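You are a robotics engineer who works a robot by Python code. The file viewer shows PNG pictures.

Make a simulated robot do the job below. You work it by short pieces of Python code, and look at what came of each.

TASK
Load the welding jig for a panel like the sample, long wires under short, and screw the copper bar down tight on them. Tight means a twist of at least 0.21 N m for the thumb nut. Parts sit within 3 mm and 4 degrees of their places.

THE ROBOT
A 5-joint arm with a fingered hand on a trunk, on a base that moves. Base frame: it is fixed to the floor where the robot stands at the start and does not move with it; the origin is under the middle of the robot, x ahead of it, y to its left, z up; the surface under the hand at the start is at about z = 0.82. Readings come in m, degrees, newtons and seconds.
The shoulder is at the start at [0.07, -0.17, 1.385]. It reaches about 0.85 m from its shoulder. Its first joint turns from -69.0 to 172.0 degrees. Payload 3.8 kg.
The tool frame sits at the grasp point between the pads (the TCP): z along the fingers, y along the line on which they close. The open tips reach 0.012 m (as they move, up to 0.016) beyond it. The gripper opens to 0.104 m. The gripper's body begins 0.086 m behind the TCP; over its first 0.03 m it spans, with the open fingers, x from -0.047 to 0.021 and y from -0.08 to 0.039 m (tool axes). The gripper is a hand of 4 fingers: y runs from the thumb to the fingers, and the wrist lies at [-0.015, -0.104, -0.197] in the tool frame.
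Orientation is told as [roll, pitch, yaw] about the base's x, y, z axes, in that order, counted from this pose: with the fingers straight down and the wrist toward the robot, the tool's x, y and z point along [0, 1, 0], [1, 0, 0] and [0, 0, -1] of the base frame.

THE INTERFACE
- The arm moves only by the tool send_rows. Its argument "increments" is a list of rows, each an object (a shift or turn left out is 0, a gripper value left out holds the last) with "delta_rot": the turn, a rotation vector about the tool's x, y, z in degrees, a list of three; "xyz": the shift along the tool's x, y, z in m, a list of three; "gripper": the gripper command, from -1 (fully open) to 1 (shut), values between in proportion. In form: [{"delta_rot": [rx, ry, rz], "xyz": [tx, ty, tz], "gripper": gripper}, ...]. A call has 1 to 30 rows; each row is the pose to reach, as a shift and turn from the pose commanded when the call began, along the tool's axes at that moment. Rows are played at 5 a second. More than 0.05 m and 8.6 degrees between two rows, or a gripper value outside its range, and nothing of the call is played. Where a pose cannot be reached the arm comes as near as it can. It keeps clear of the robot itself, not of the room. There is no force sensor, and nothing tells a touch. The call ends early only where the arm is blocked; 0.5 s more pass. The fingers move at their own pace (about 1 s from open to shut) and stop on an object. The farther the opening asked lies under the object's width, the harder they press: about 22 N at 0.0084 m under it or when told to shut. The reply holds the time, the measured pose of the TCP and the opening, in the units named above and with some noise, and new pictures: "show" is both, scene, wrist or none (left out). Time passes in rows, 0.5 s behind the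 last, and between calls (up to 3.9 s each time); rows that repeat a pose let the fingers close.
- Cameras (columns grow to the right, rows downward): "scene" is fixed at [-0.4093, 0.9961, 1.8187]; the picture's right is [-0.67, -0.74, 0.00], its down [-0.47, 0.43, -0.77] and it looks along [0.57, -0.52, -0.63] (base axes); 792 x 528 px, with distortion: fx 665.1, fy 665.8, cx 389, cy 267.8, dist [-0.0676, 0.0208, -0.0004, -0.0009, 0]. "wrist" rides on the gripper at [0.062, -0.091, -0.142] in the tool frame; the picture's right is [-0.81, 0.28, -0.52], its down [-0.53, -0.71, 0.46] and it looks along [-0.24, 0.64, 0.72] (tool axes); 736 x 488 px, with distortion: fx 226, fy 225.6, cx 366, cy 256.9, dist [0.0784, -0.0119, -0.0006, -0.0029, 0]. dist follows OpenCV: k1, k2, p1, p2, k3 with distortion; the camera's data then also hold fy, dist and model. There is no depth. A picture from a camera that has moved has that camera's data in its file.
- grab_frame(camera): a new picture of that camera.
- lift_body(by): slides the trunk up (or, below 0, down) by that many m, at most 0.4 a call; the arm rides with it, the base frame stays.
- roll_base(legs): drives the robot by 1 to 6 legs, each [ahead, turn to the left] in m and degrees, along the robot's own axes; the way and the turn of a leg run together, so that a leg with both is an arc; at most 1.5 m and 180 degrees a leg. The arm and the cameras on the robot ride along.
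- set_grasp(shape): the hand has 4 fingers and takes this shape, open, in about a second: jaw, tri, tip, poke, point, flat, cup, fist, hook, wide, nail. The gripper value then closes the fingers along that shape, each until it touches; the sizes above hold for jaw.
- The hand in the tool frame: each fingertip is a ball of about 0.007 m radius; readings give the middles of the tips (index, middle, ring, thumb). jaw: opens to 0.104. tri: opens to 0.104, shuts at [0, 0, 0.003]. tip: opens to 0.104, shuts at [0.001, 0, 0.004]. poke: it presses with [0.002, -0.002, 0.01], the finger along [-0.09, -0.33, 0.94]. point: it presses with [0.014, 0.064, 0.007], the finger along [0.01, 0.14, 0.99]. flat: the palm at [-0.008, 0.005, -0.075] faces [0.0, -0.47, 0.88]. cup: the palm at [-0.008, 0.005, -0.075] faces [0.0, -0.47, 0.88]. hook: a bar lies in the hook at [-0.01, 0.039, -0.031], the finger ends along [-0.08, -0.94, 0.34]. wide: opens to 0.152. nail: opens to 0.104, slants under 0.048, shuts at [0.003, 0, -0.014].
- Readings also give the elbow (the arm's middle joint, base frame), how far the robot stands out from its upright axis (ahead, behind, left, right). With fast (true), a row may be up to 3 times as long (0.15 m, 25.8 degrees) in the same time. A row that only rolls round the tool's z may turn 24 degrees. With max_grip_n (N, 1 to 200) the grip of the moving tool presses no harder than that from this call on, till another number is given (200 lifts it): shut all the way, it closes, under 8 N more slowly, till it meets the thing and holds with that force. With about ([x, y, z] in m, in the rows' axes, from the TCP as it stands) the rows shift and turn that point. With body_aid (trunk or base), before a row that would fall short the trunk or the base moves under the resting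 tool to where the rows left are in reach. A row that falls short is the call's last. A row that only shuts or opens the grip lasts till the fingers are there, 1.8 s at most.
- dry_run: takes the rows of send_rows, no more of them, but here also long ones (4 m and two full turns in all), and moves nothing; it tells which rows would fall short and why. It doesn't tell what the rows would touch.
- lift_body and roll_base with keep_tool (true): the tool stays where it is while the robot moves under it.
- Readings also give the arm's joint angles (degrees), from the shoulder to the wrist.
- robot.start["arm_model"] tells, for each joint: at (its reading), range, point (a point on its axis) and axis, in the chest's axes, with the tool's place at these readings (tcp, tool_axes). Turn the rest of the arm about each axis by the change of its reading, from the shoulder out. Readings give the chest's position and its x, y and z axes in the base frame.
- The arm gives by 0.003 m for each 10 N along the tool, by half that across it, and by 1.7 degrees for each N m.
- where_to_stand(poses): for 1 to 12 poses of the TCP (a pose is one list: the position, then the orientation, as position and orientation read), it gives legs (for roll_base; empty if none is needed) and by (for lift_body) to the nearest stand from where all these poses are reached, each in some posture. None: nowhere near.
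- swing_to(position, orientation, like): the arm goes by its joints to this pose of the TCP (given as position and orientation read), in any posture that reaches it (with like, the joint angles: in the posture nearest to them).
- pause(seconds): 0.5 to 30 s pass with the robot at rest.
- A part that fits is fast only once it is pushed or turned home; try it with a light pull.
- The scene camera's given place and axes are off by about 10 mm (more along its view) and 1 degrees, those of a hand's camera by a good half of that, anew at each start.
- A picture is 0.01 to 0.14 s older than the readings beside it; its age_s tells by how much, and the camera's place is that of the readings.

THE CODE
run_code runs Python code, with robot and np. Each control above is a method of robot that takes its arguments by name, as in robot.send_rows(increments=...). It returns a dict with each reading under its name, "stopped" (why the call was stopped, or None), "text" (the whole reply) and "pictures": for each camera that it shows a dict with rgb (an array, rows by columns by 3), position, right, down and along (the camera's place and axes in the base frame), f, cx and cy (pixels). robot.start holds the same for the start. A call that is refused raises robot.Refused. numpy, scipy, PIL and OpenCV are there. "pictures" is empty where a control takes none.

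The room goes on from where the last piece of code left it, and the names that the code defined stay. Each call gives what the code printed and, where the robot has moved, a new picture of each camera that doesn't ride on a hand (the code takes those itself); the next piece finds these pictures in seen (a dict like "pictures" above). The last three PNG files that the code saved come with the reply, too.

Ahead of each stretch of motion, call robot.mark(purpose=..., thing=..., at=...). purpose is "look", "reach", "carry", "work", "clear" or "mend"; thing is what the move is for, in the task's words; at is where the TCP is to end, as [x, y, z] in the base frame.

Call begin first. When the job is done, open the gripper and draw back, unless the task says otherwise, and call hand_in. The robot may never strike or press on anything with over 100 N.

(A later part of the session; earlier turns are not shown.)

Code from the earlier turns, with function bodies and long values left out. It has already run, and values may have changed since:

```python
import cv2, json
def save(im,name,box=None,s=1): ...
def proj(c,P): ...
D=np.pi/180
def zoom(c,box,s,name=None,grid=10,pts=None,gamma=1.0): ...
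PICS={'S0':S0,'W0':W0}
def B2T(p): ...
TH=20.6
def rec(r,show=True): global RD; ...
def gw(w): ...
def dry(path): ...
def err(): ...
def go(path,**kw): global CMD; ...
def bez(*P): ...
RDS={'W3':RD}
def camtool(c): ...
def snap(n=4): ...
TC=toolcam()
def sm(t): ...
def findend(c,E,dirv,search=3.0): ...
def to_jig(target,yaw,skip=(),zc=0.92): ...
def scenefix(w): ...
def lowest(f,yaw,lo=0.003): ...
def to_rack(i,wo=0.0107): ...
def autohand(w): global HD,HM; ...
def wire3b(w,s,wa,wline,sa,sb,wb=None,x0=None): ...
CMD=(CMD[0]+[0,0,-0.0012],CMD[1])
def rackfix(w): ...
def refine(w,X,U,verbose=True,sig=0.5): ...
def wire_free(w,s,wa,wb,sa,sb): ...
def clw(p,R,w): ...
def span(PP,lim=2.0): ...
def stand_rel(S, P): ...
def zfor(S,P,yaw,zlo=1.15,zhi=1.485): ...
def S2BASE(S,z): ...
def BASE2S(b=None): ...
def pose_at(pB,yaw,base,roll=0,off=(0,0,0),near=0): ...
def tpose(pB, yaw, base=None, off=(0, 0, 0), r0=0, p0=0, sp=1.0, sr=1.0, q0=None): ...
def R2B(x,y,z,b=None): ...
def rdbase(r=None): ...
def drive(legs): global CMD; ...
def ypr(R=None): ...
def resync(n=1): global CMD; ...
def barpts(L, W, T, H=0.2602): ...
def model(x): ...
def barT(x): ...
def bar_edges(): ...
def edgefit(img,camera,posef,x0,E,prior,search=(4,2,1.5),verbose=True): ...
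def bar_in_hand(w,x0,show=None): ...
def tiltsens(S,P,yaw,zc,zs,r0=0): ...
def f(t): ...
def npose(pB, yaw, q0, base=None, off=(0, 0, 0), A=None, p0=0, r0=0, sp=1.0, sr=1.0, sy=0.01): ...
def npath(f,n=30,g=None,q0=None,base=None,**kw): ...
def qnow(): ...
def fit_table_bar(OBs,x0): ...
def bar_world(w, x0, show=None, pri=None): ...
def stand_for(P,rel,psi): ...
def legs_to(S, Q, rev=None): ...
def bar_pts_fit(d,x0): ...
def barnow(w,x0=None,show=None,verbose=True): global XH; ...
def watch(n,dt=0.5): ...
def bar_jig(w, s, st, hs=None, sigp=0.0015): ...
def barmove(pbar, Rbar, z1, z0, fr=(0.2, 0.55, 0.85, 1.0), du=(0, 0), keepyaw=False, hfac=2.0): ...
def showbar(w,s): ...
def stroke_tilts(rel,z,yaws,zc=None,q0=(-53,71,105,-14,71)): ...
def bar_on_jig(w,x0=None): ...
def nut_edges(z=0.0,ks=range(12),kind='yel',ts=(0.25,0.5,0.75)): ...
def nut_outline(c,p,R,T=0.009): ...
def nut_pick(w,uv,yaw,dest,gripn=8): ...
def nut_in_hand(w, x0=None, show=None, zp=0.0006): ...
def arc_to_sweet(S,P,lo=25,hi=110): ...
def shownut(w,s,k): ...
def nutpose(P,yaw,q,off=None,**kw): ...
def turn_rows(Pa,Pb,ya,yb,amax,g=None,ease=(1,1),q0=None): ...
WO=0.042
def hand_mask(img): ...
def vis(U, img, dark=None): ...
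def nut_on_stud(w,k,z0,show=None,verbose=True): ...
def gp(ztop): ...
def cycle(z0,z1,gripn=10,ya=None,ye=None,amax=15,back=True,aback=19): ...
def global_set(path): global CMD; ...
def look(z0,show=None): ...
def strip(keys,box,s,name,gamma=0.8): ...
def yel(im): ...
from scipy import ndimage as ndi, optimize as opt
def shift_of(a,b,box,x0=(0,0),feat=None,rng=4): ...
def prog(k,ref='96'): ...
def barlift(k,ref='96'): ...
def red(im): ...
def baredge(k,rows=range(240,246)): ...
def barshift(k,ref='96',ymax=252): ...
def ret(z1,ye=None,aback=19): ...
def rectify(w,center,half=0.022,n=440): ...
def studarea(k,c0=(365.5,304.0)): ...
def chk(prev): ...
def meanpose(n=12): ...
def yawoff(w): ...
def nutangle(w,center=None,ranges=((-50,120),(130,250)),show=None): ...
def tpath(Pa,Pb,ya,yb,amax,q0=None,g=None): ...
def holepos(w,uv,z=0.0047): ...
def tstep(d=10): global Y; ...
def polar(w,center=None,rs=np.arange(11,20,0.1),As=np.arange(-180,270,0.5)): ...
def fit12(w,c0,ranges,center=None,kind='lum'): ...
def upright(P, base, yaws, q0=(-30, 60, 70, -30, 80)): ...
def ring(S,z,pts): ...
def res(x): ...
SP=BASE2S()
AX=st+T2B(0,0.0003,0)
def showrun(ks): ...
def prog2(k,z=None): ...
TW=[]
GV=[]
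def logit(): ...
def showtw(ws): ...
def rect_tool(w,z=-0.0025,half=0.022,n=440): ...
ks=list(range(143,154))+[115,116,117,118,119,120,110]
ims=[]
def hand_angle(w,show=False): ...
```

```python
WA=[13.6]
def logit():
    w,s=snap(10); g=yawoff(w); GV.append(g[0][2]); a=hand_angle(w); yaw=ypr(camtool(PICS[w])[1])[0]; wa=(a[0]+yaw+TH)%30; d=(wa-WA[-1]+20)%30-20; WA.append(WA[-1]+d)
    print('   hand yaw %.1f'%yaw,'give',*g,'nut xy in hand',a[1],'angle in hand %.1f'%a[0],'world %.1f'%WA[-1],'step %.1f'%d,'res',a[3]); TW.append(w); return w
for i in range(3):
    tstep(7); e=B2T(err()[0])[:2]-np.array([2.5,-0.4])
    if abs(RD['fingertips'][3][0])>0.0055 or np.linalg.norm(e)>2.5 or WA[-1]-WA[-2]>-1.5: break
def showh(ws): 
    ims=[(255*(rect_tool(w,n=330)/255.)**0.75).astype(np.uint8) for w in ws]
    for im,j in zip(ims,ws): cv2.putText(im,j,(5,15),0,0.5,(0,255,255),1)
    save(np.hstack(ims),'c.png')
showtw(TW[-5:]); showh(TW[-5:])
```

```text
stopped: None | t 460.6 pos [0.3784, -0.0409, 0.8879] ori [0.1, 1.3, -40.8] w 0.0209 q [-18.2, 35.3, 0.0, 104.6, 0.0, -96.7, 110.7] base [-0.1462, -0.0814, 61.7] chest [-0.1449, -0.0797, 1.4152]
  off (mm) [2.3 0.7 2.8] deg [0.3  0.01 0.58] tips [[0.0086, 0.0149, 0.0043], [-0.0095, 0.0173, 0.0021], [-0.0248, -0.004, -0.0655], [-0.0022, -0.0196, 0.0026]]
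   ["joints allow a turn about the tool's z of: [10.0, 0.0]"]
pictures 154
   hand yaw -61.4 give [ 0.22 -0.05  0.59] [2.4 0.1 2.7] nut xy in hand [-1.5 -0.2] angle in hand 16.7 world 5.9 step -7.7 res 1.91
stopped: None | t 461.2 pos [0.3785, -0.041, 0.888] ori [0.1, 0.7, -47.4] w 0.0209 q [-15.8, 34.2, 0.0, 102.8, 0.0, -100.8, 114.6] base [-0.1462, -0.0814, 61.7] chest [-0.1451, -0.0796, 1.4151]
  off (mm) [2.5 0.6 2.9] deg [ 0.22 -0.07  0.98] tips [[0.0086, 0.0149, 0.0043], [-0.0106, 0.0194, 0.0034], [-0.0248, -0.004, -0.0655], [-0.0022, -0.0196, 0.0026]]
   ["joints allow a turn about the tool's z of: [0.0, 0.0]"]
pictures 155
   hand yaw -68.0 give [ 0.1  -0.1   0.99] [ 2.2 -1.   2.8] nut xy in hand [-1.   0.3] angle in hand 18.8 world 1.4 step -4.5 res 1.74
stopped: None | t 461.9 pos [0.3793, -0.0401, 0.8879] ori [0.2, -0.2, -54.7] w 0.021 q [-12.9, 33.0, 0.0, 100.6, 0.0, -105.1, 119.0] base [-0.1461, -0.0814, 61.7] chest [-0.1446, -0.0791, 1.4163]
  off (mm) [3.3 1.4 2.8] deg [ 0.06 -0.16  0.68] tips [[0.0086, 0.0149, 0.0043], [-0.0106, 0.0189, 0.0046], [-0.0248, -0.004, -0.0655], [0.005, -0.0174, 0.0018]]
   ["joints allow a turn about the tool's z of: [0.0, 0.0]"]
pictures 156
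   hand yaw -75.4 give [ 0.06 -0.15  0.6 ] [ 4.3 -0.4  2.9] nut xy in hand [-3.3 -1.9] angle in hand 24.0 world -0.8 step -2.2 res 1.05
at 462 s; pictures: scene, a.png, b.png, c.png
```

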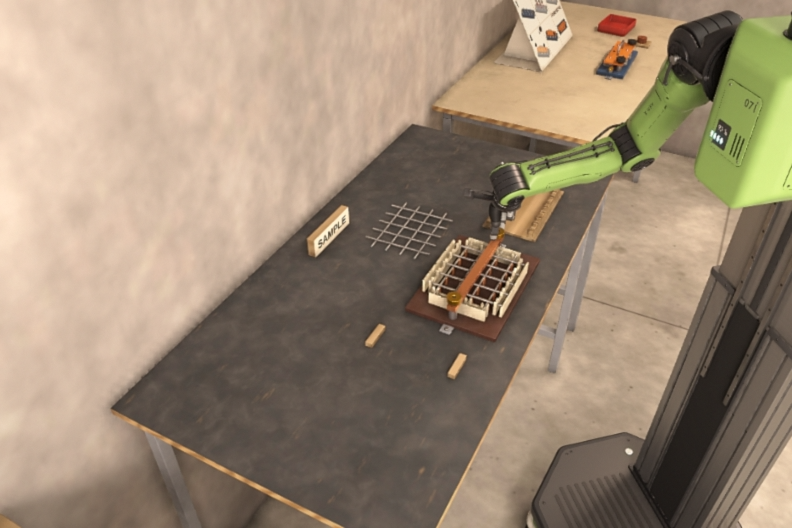

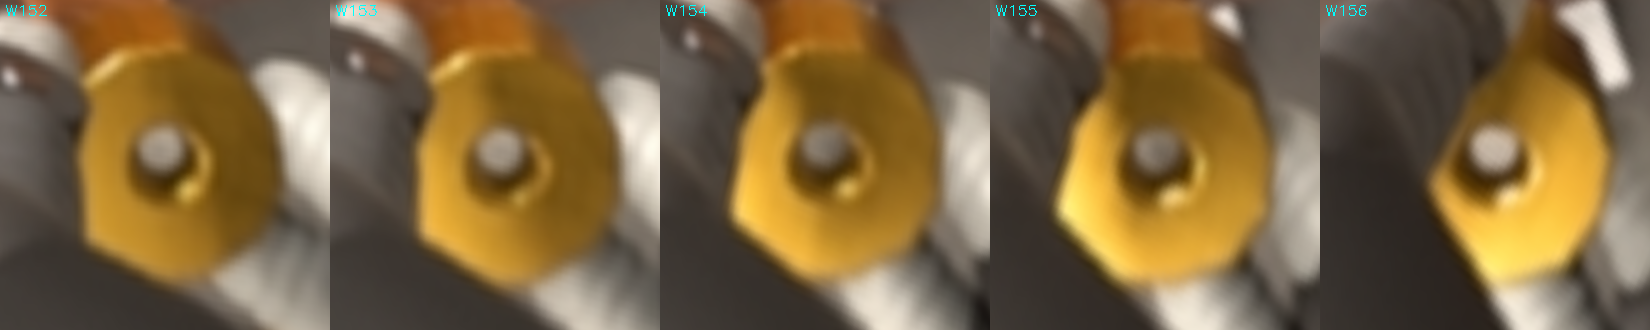

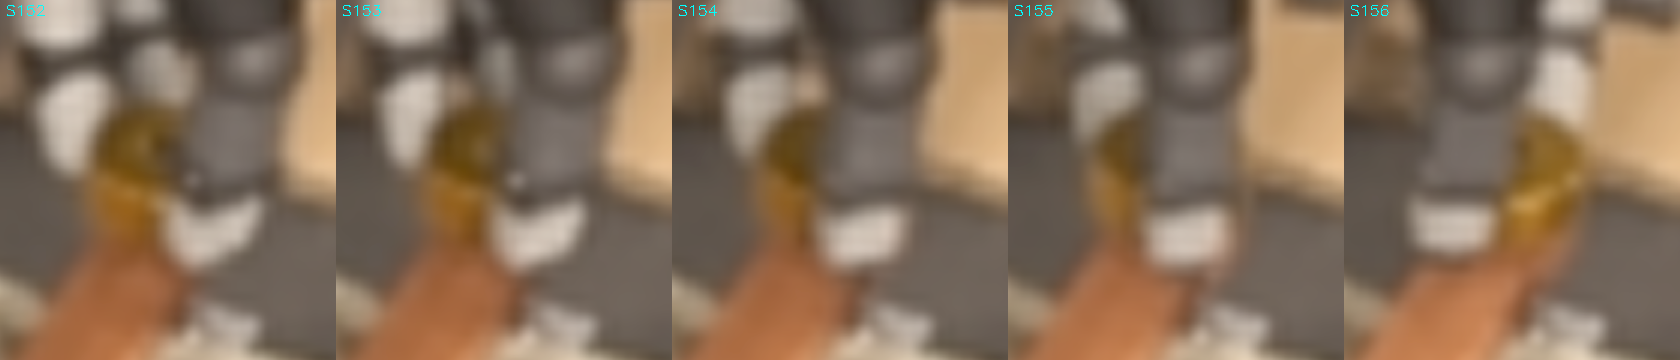

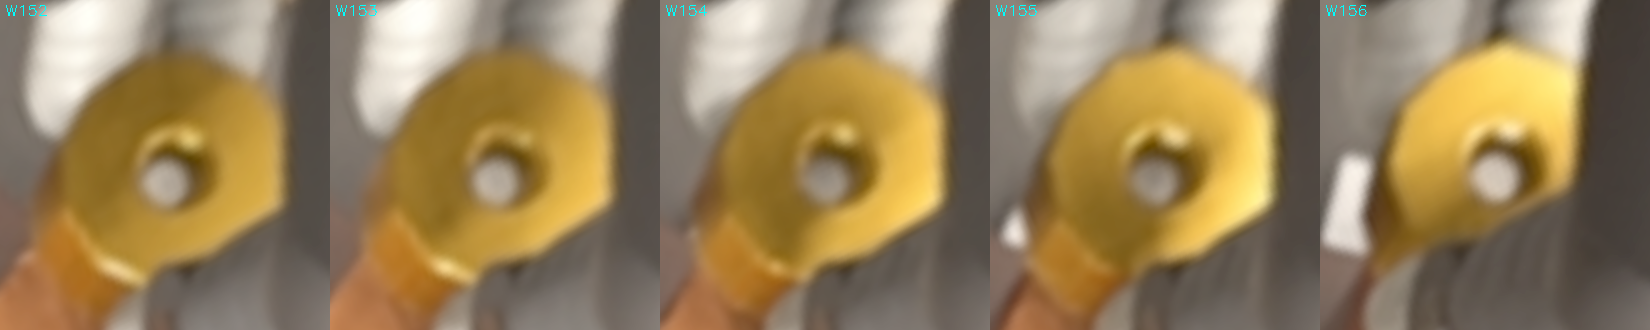

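```python
go([(CMD[0],CMD[1],gw(WO)),(CMD[0],CMD[1],None)]); logit()
showtw(TW[-4:]); showh(TW[-4:])
```

```text
stopped: None | t 464.1 pos [0.3754, -0.0413, 0.8879] ori [-0.1, -0.1, -55.4] w 0.0432 q [-12.7, 32.7, 0.0, 100.3, 0.0, -105.6, 119.1] base [-0.1462, -0.0814, 61.7] chest [-0.1476, -0.0799, 1.4161]
  off (mm) [-0.6  0.2  2.8] deg [-0.03  0.14 -0.02] tips [[0.0094, 0.027, 0.0041], [-0.0084, 0.0279, 0.0045], [-0.0249, -0.0073, -0.056], [-0.0004, -0.0292, 0.0033]]
   ["joints allow a turn about the tool's z of: [0.0, 0.0]"]
pictures 157
   hand yaw -76.0 give [-0.1   0.15  0.01] [-0.5 -0.2  2.5] nut xy in hand [1.2 1.6] angle in hand 4.5 world 9.1 step 9.9 res 0.92
at 464 s; pictures: scene, a.png, b.png, c.png
```

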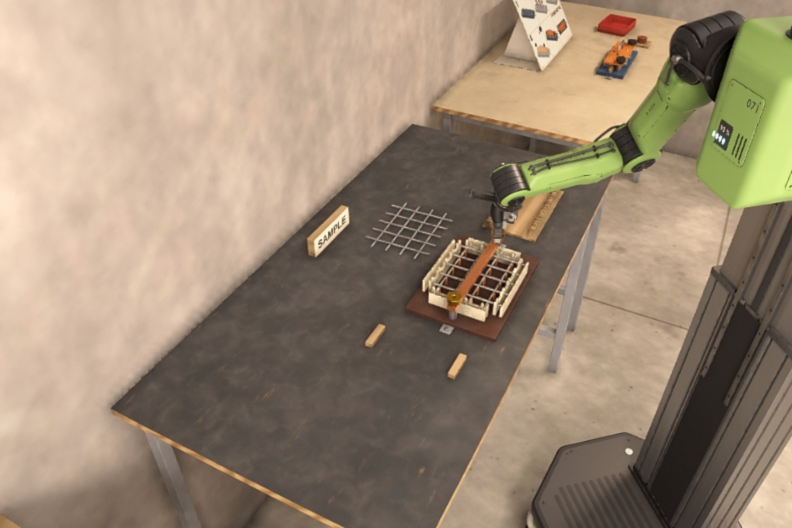

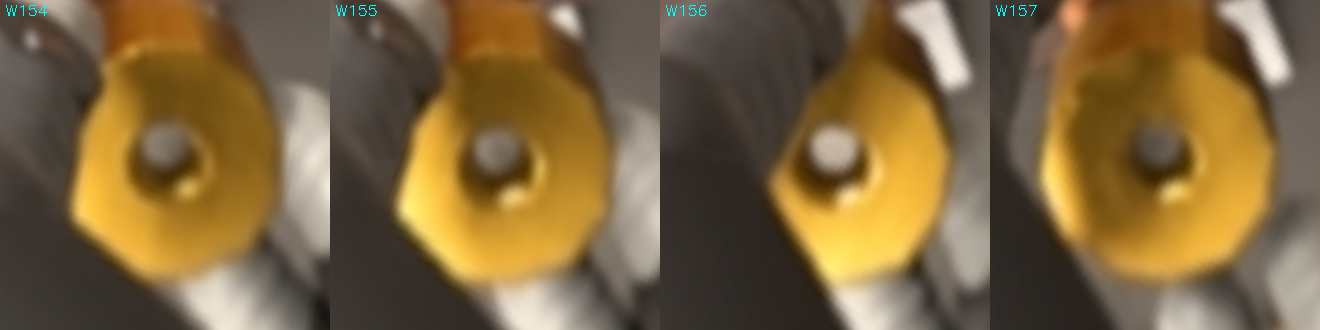

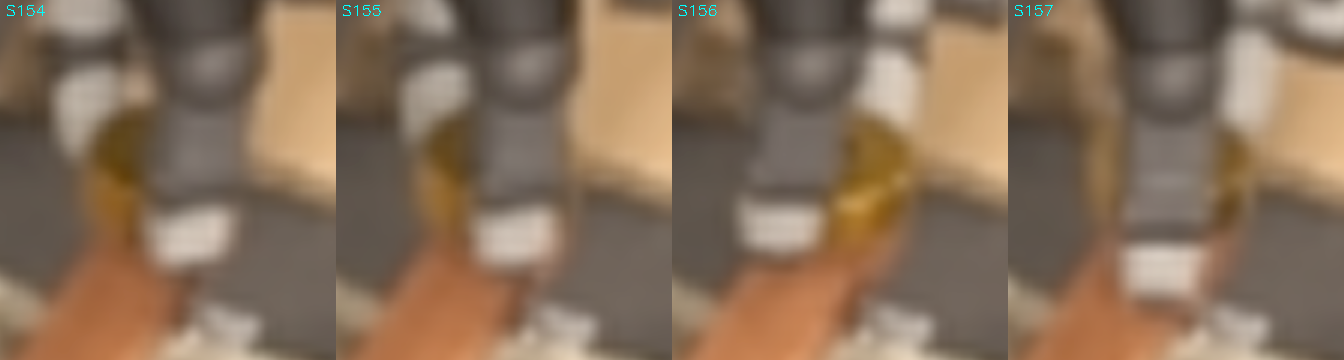

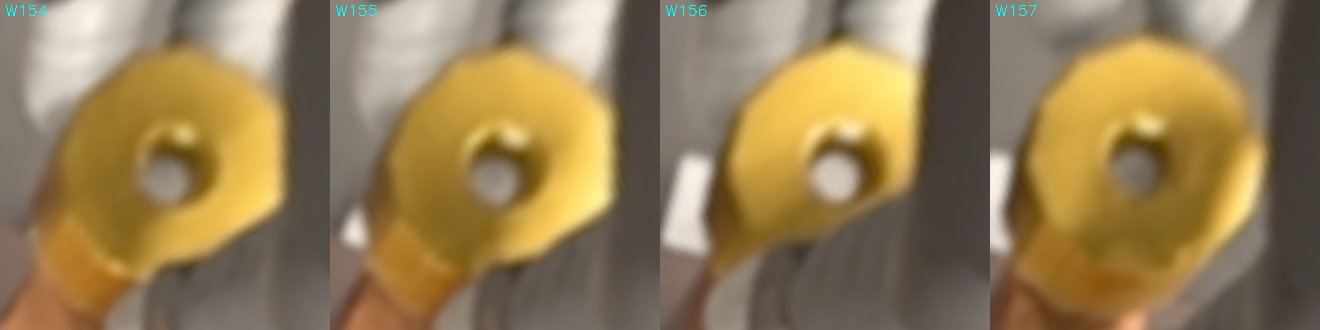

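```python
def sil_angle(w,ranges,c=(232,212),center=None):
    im=rectify(w,AX+[0,0,0.0047] if center is None else center,n=440).astype(float); F=im[...,0]-im[...,2]; c=np.array(c,float)
    for it in range(3):
        P=[]
        for a0,a1 in ranges:
            for a in np.arange(a0,a1,1.5):
                rr=np.arange(125,180,0.5); v=-np.gradient(ndi.gaussian_filter1d(ndi.map_coordinates(F,[c[1]-rr*np.sin(a*D),c[0]+rr*np.cos(a*D)],order=1),3))
                i=v.argmax(); ww=np.clip(v-0.5*v.max(),0,None)*(np.abs(rr-rr[i])<12); r=(ww*rr).sum()/ww.sum(); P.append([c[0]+r*np.cos(a*D),c[1]-r*np.sin(a*D)])
        P=np.array(P); best=None
        for ph in range(0,30,5):
            def res(x):
                Q=(P-x[:2])*[1,-1]; a=np.arctan2(Q[:,1],Q[:,0])/D; return np.r_[np.hypot(*Q.T)*np.cos(((a-x[2])%30-15)*D*0.9)-x[3],(x[3]-149)*0.7]
            r=opt.least_squares(res,[c[0],c[1],ph,150],loss='cauchy',f_scale=1.0)
            if best is None or r.cost<best.cost: best=r
        c=best.x[:2]
    return round(best.x[2]%30,1),c.round(0),round(best.x[3]),np.median(np.abs(best.fun)).round(2)
for k in range(152,158): print(k,sil_angle(f'W{k}',((-100,50),)))
save(np.hstack([rectify(f'W{k}',AX+[0,0,0.0047],n=550) for k in (155,156,157)]),'a.png')
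```

```text
152 (np.float64(13.6), array([222., 221.]), 151, np.float64(1.53))
153 (np.float64(12.8), array([226., 221.]), 157, np.float64(1.22))
154 (np.float64(9.8), array([215., 211.]), 158, np.float64(1.37))
155 (np.float64(6.5), array([216., 219.]), 158, np.float64(1.29))
156 (np.float64(5.7), array([224., 219.]), 158, np.float64(1.18))
157 (np.float64(6.3), array([221., 216.]), 155, np.float64(1.08))
at 464 s; pictures: a.png
```

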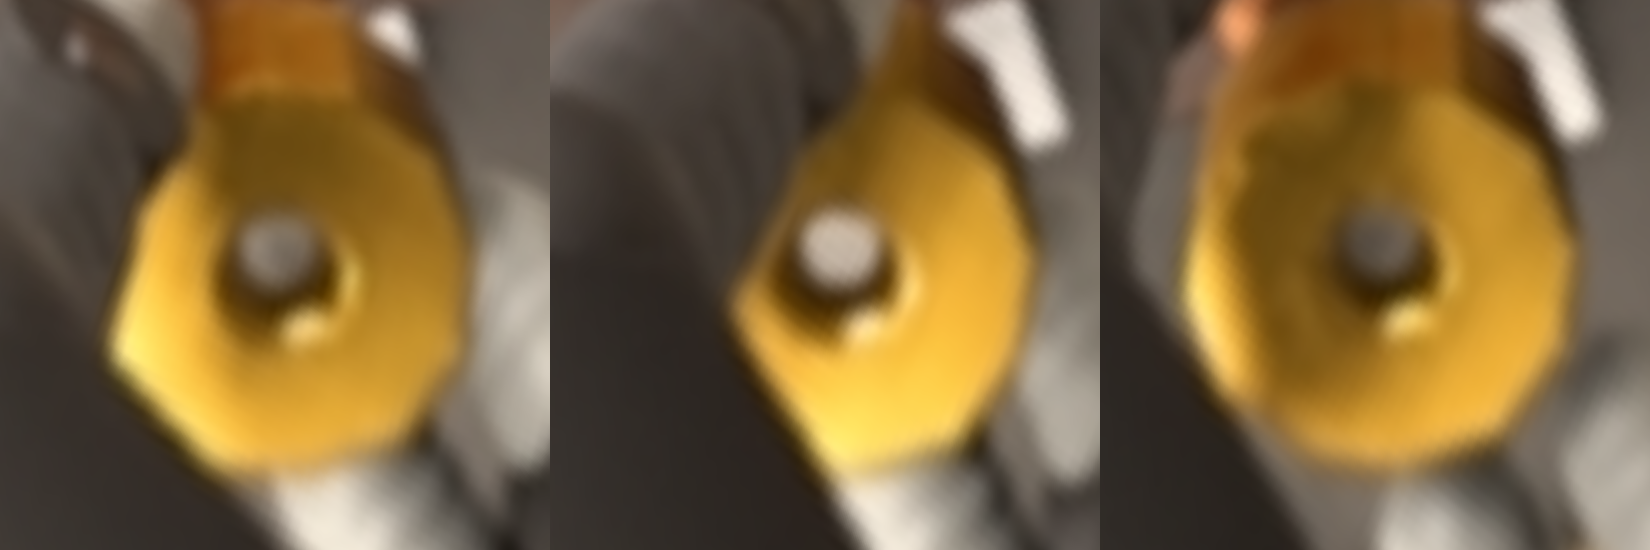

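```python
for k in (96,104,109,114,122,123,124,125,126,127,130,140,142,143,145,147,149,151,153,155,157): print(k,round(barshift(k),2),round(barshift(k,ymax=266),2),end=' | ')
print()
def shift_near(k,ref=123):
    ys,xs=np.mgrid[272:292,458:484]; edge=502.3-(ys-238)*0.60; edge=np.polyval(np.polyfit([272,292],[481.0,467.3],1),ys)
    m=(xs>edge-4)&(xs<edge+1.0); my,mx=ys[m].astype(float),xs[m].astype(float)
    A=ndi.map_coordinates(red(PICS[f'S{ref}']['rgb']),[my,mx],order=1); B=red(PICS[f'S{k}']['rgb'])
    return opt.least_squares(lambda d:(ndi.map_coordinates(B,[my+d[0],mx])*d[1]-A).ravel(),[0.01,1]).x[0].round(2)
print([ (k,shift_near(k)) for k in (122,126,130,142,147,153,157)])
strip(['S123','S157'],(432,222,520,325),9,'a.png')
for k in (121,122,123,126,142,157):
    im=PICS[f'S{k}']['rgb'].astype(float); g=im[301,448:461,1]-0.5*(im[299,448:461,1]+im[303,448:461,1]); print(k,(g/g.max()*100).round(0).astype(int))
```

```text
96 0.0 0.0 | 104 0.07 0.03 | 109 0.06 0.02 | 114 -8.89 17.12 | 122 0.06 0.0 | 123 -0.35 -0.23 | 124 -0.36 -0.23 | 125 -0.37 -0.24 | 126 -0.17 -0.12 | 127 -0.31 -0.19 | 130 -0.42 -0.23 | 140 -0.3 -0.24 | 142 -0.37 -0.26 | 143 -0.33 -0.24 | 145 -0.55 -0.45 | 147 -0.96 -0.48 | 149 -1.16 -0.52 | 151 0.09 -0.16 | 153 0.75 0.09 | 155 1.04 0.26 | 157 2.12 0.62 | 
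[(122, np.float64(0.07)), (126, np.float64(0.2)), (130, np.float64(0.32)), (142, np.float64(0.34)), (147, np.float64(0.27)), (153, np.float64(0.27)), (157, np.float64(0.31))]
121 [-12  -9  -3  31  80  77  84 100  75  57  22  -9 -11]
122 [-18 -21  -9  35  78  85  91 100  79  63  23  -3 -13]
123 [-20 -22  -9  33  78  86  91 100  79  61  21  -5 -11]
126 [-19 -20  -9  29  77  82  87 100  80  65  26   2  -8]
142 [-18 -18  -9  26  76  76  84 100  81  64  28   7  -2]
157 [-17 -19 -11  29  78  80  86 100  79  61  25   6  -3]
at 464 s; pictures: a.png
```

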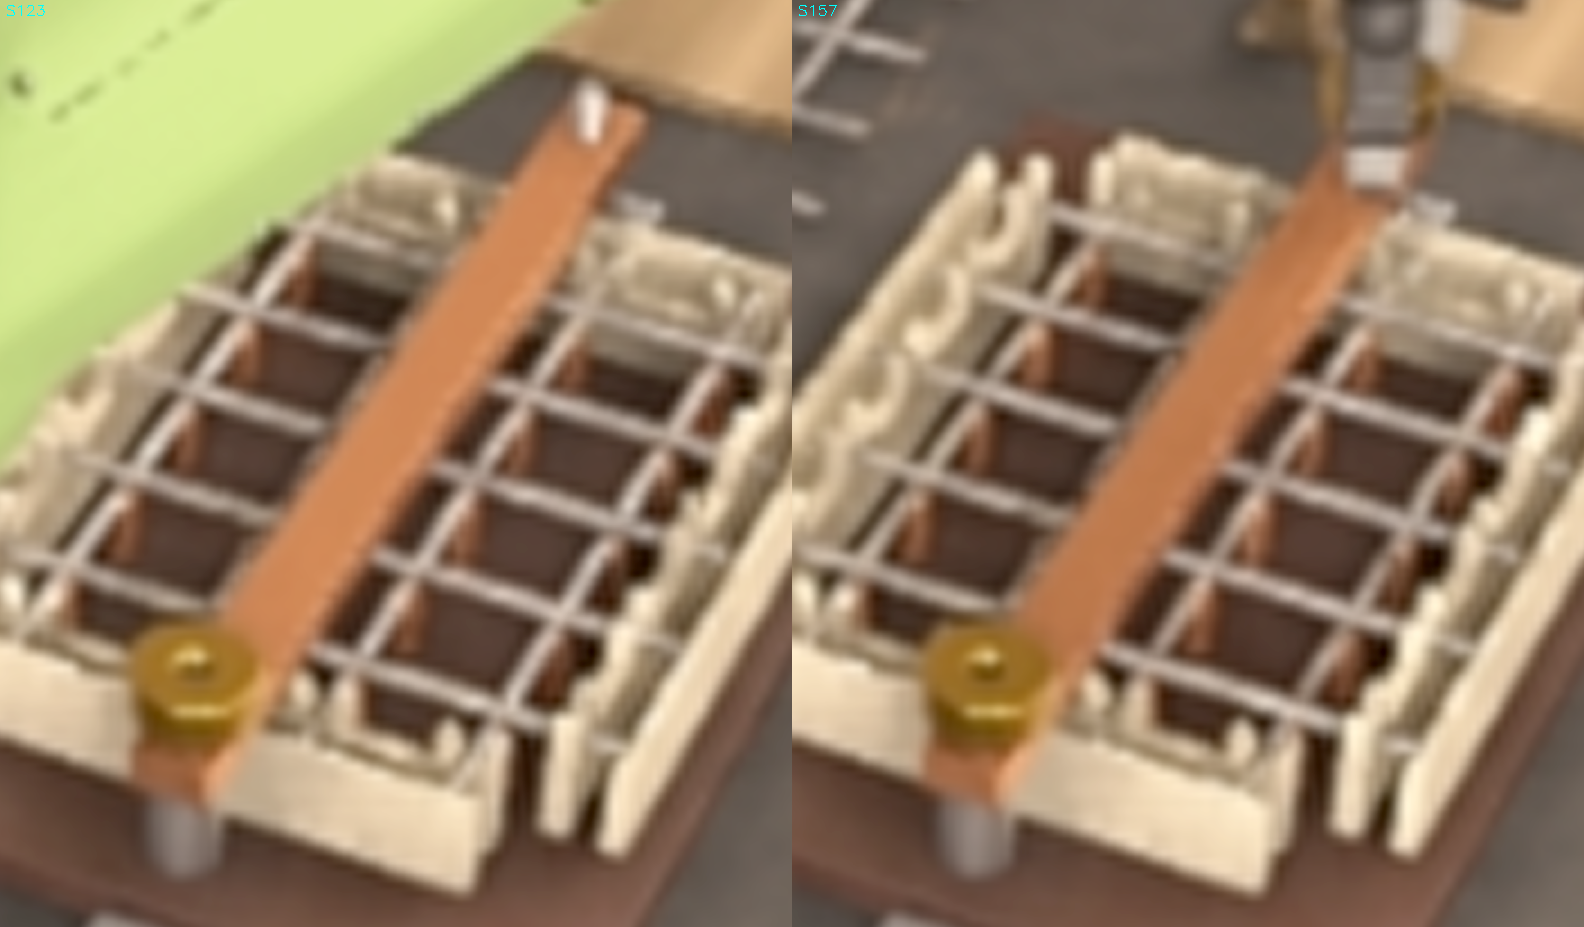

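```python
P0=CMD[0].copy(); y0=ypr()[0]; q=qnow(); PH=R2B(0.25,-0.43,1.02); yH=SP[2]-45
cv=bez(P0+[0,0,0.022],P0+[0,0,0.06],PH-[0,0,0.03],PH)
path=[(s[0],s[1],None) for s in [npose(P0+[0,0,dz],y0,q) for dz in (0.006,0.022)]]
path+=npath(lambda t:dict(pB=cv(t),yaw=y0+(yH-y0)*sm(t)),n=24,g=lambda t:gw(0.05) if t<0.15 else -1.0,dmax=0.03,amax=8,ease=(0,1))
print([np.round(s[2],1).tolist() for s in npath.P[::4]],npath.q.round(0)); r=dry(path); assert 'would fall short' not in r['text']
robot.mark(purpose='clear',thing='second thumb nut',at=PH.tolist())
go(path); w,s=snap(12)
zoom(PICS[w],(0,0,736,488),2,'a.png',50); zoom(PICS[s],(400,205,550,350),7,'b.png',10)
```

```text
[[-1.6, 0.3, -76.0], [-2.4, 0.4, -70.7], [-3.4, 0.2, -57.3], [-5.1, 0.1, -40.0], [-5.4, 2.0, -22.7], [-6.6, -8.1, -8.9], [-7.7, -14.5, -3.0]] [-63.  91. 139. -88. 121.]
13 rows, max step [0.0223 7.9537] every row is in reach
stopped: None | t 467.4 pos [0.3509, -0.067, 1.023] ori [-14.5, -7.5, 17.7] w 0.1037 q [-64.3, 92.6, 0.0, 138.6, 0.0, -87.6, 123.3] base [-0.1461, -0.0814, 61.7] chest [-0.1476, -0.0798, 1.4157]
  off (mm) [ 0.8 -0.3  3. ] deg [-0.04  0.21  0.1 ] tips [[0.0093, 0.0576, 0.0028], [-0.0092, 0.0591, 0.004], [-0.0249, -0.0073, -0.056], [0.0004, -0.0589, 0.0013]]
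   ["joints allow a turn about the tool's z of: [0.0, 0.0]"]
pictures 158
at 467 s; pictures: scene, a.png, b.png
```

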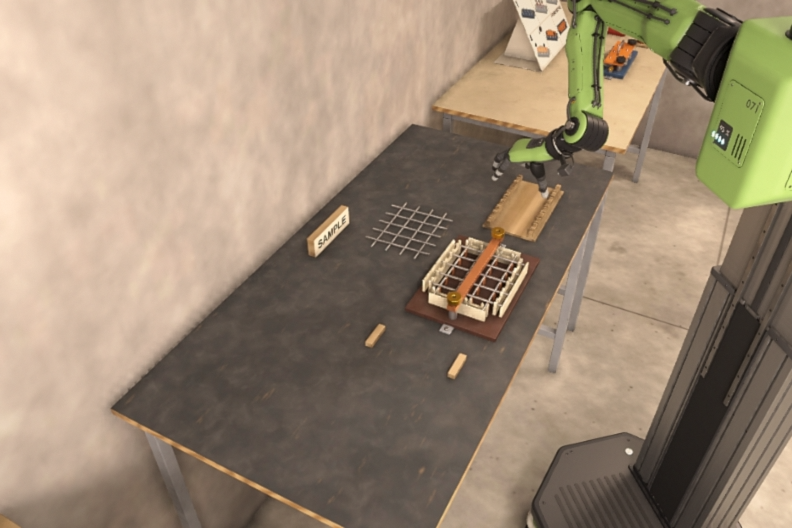

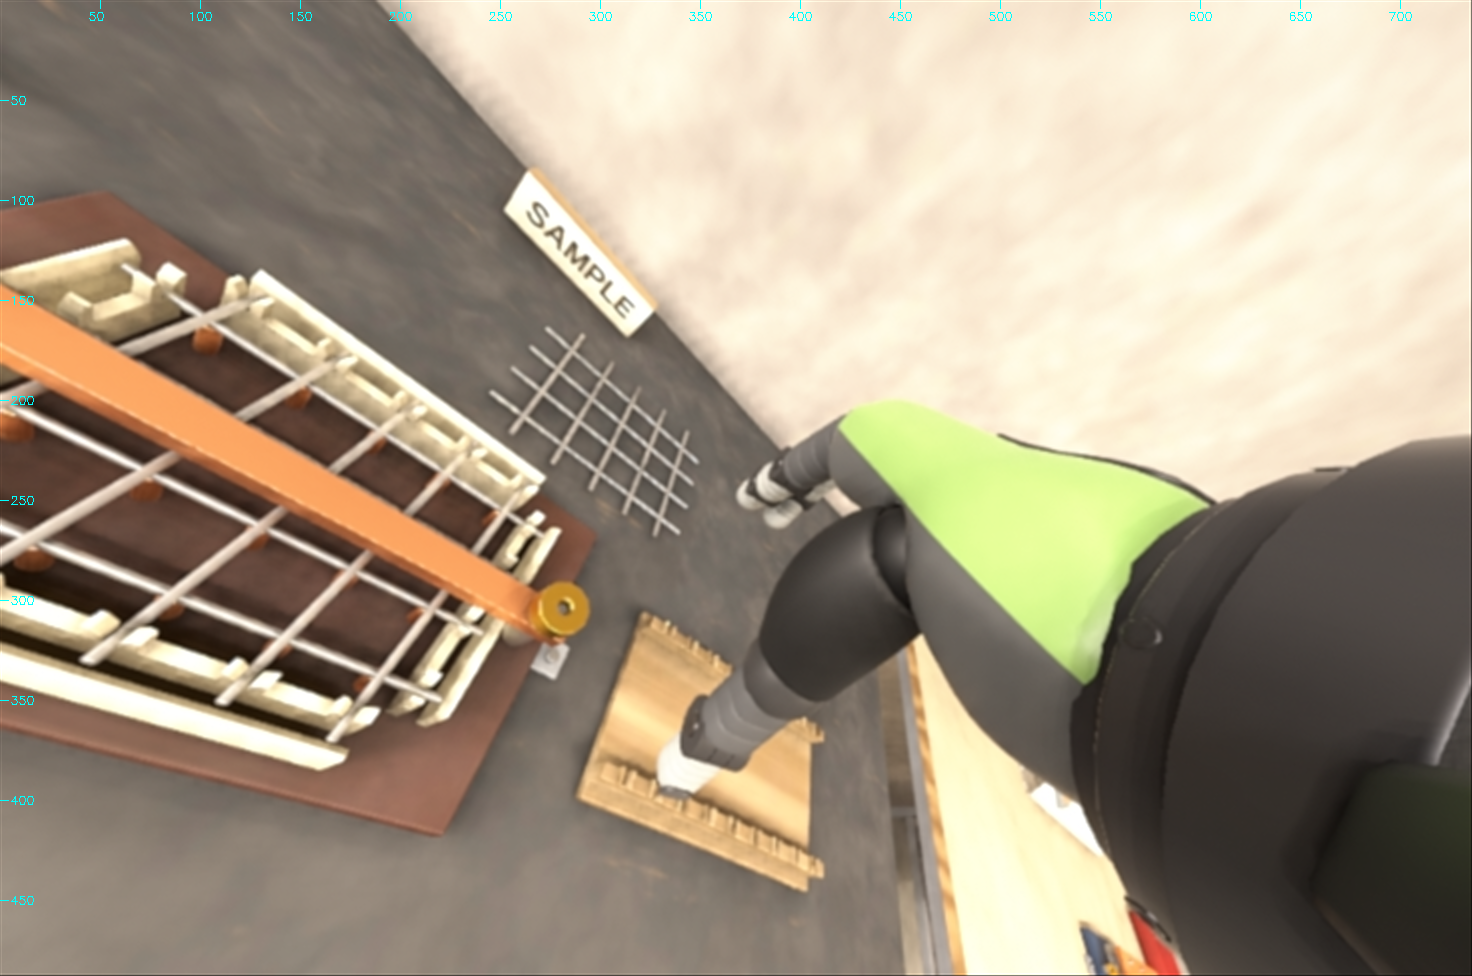

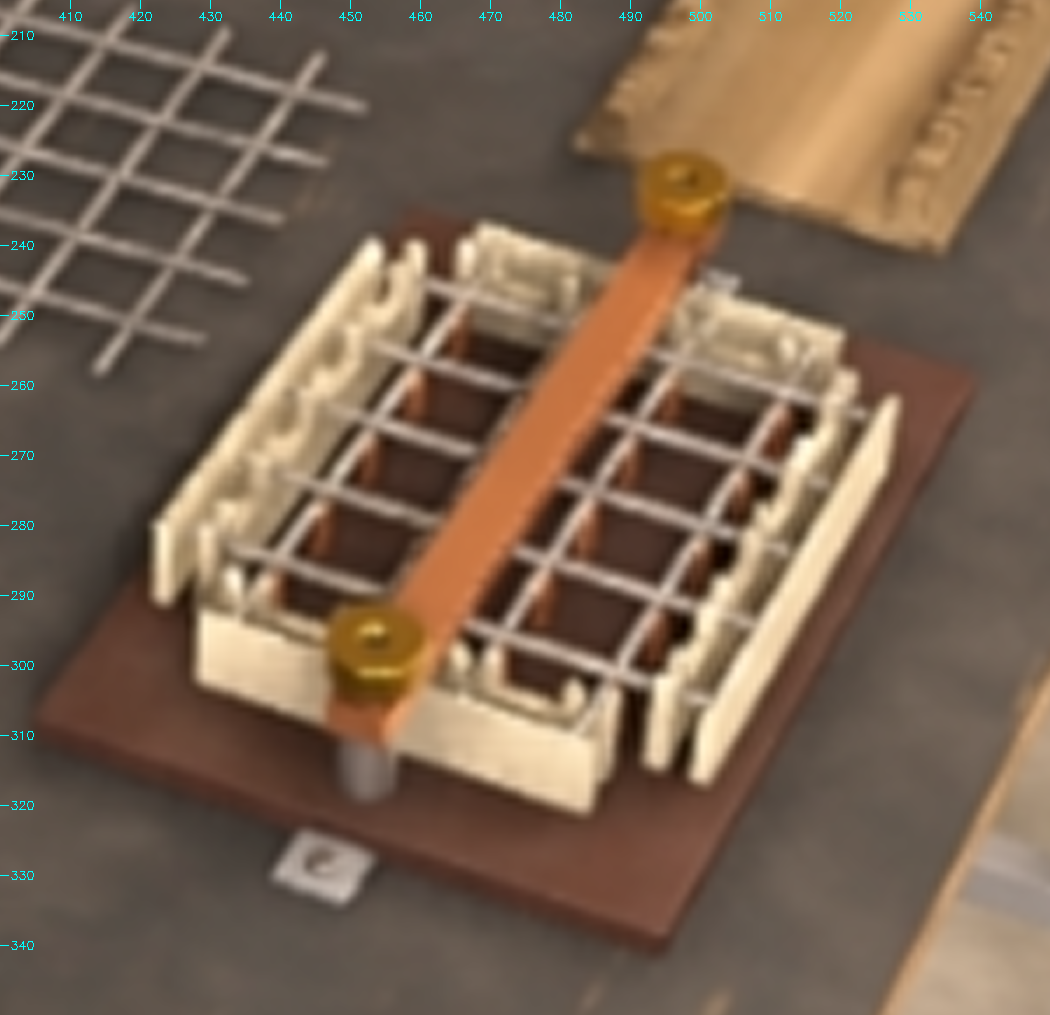

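```python
a=zoom(PICS['S0'],(290,160,580,390),2.8,None,0); b=zoom(PICS['S158'],(290,160,580,390),2.8,None,0); save(np.hstack([a,b]),'a.png')
for name,box in dict(sample=(366,202,452,258),sign=(306,205,352,256),block1=(362,322,388,350),block2=(444,352,470,380),jigplate=(470,318,505,342),rack=(505,225,540,243)).items():
    d,r=shift_of(PICS['S0']['rgb'],PICS['S158']['rgb'],box,rng=3); print(name,d.round(2),round(r,1))
save(np.hstack([rectify(k,AX+[0,0,0.0047],n=440) for k in ('W157','W158')]),'b.png')
im=PICS['S158']['rgb'].astype(float); g=im[301,448:461,1]-0.5*(im[299,448:461,1]+im[303,448:461,1]); print((g/g.max()*100).round(0).astype(int))
```

```text
sample [ 0.   -0.03] 8.3
sign [-0. -0.] 2.3
block1 [-0.01  0.01] 1.9
block2 [-0.   -0.01] 2.5
jigplate [-0. -0.] 1.0
rack [0.19 0.13] 14.0
[-18 -21 -10  32  77  85  88 100  79  63  23  -1 -11]
at 467 s; pictures: a.png, b.png
```

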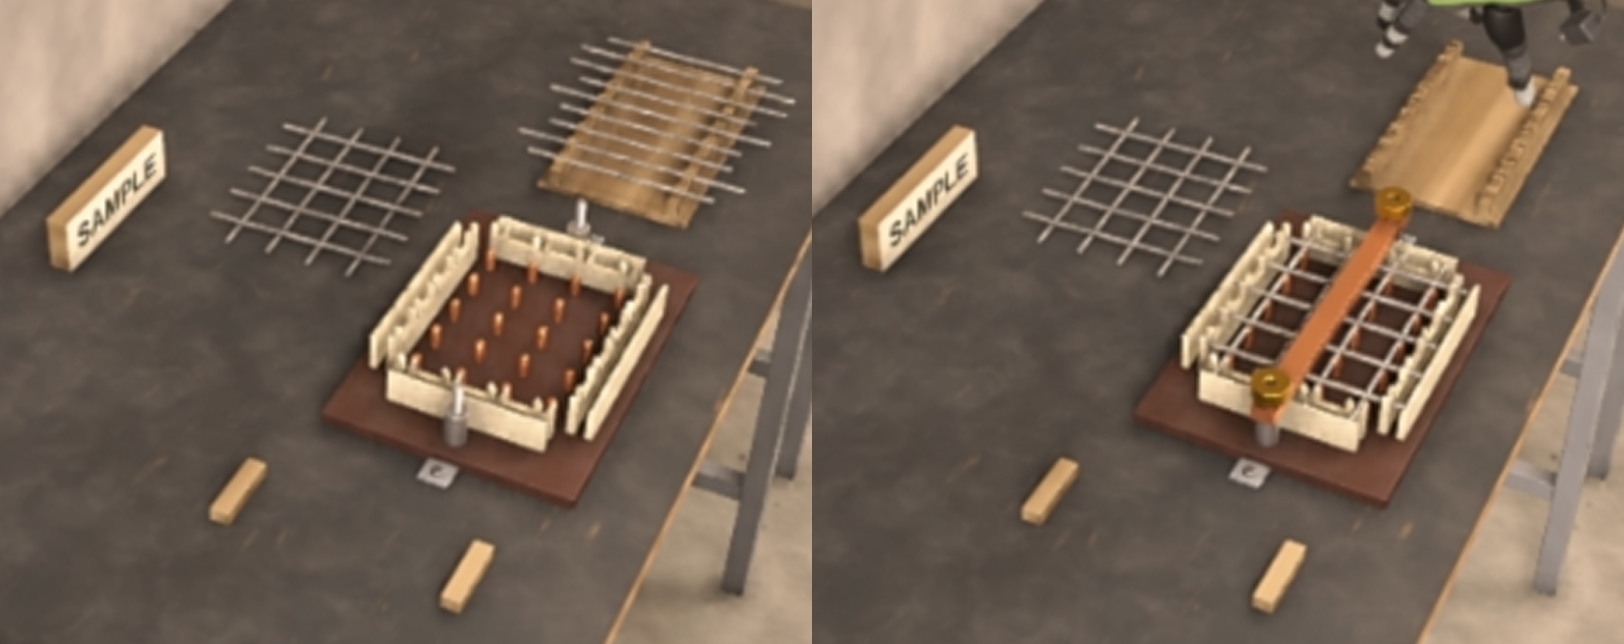

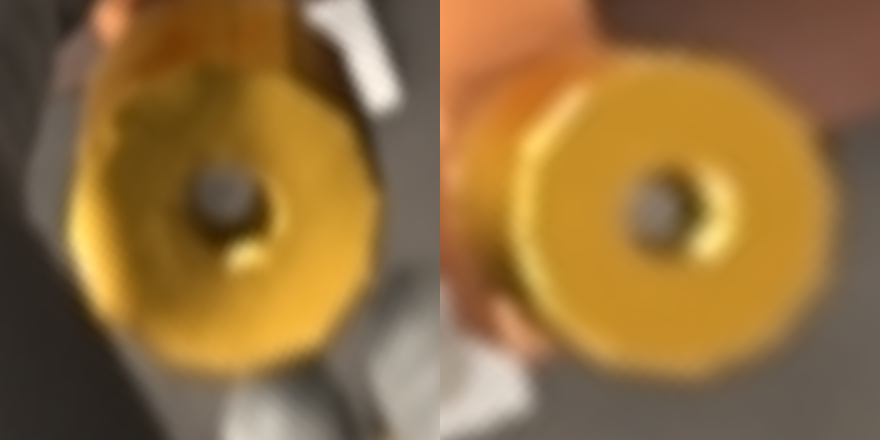

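Request:
hand_in()

```text
Handed in.
```

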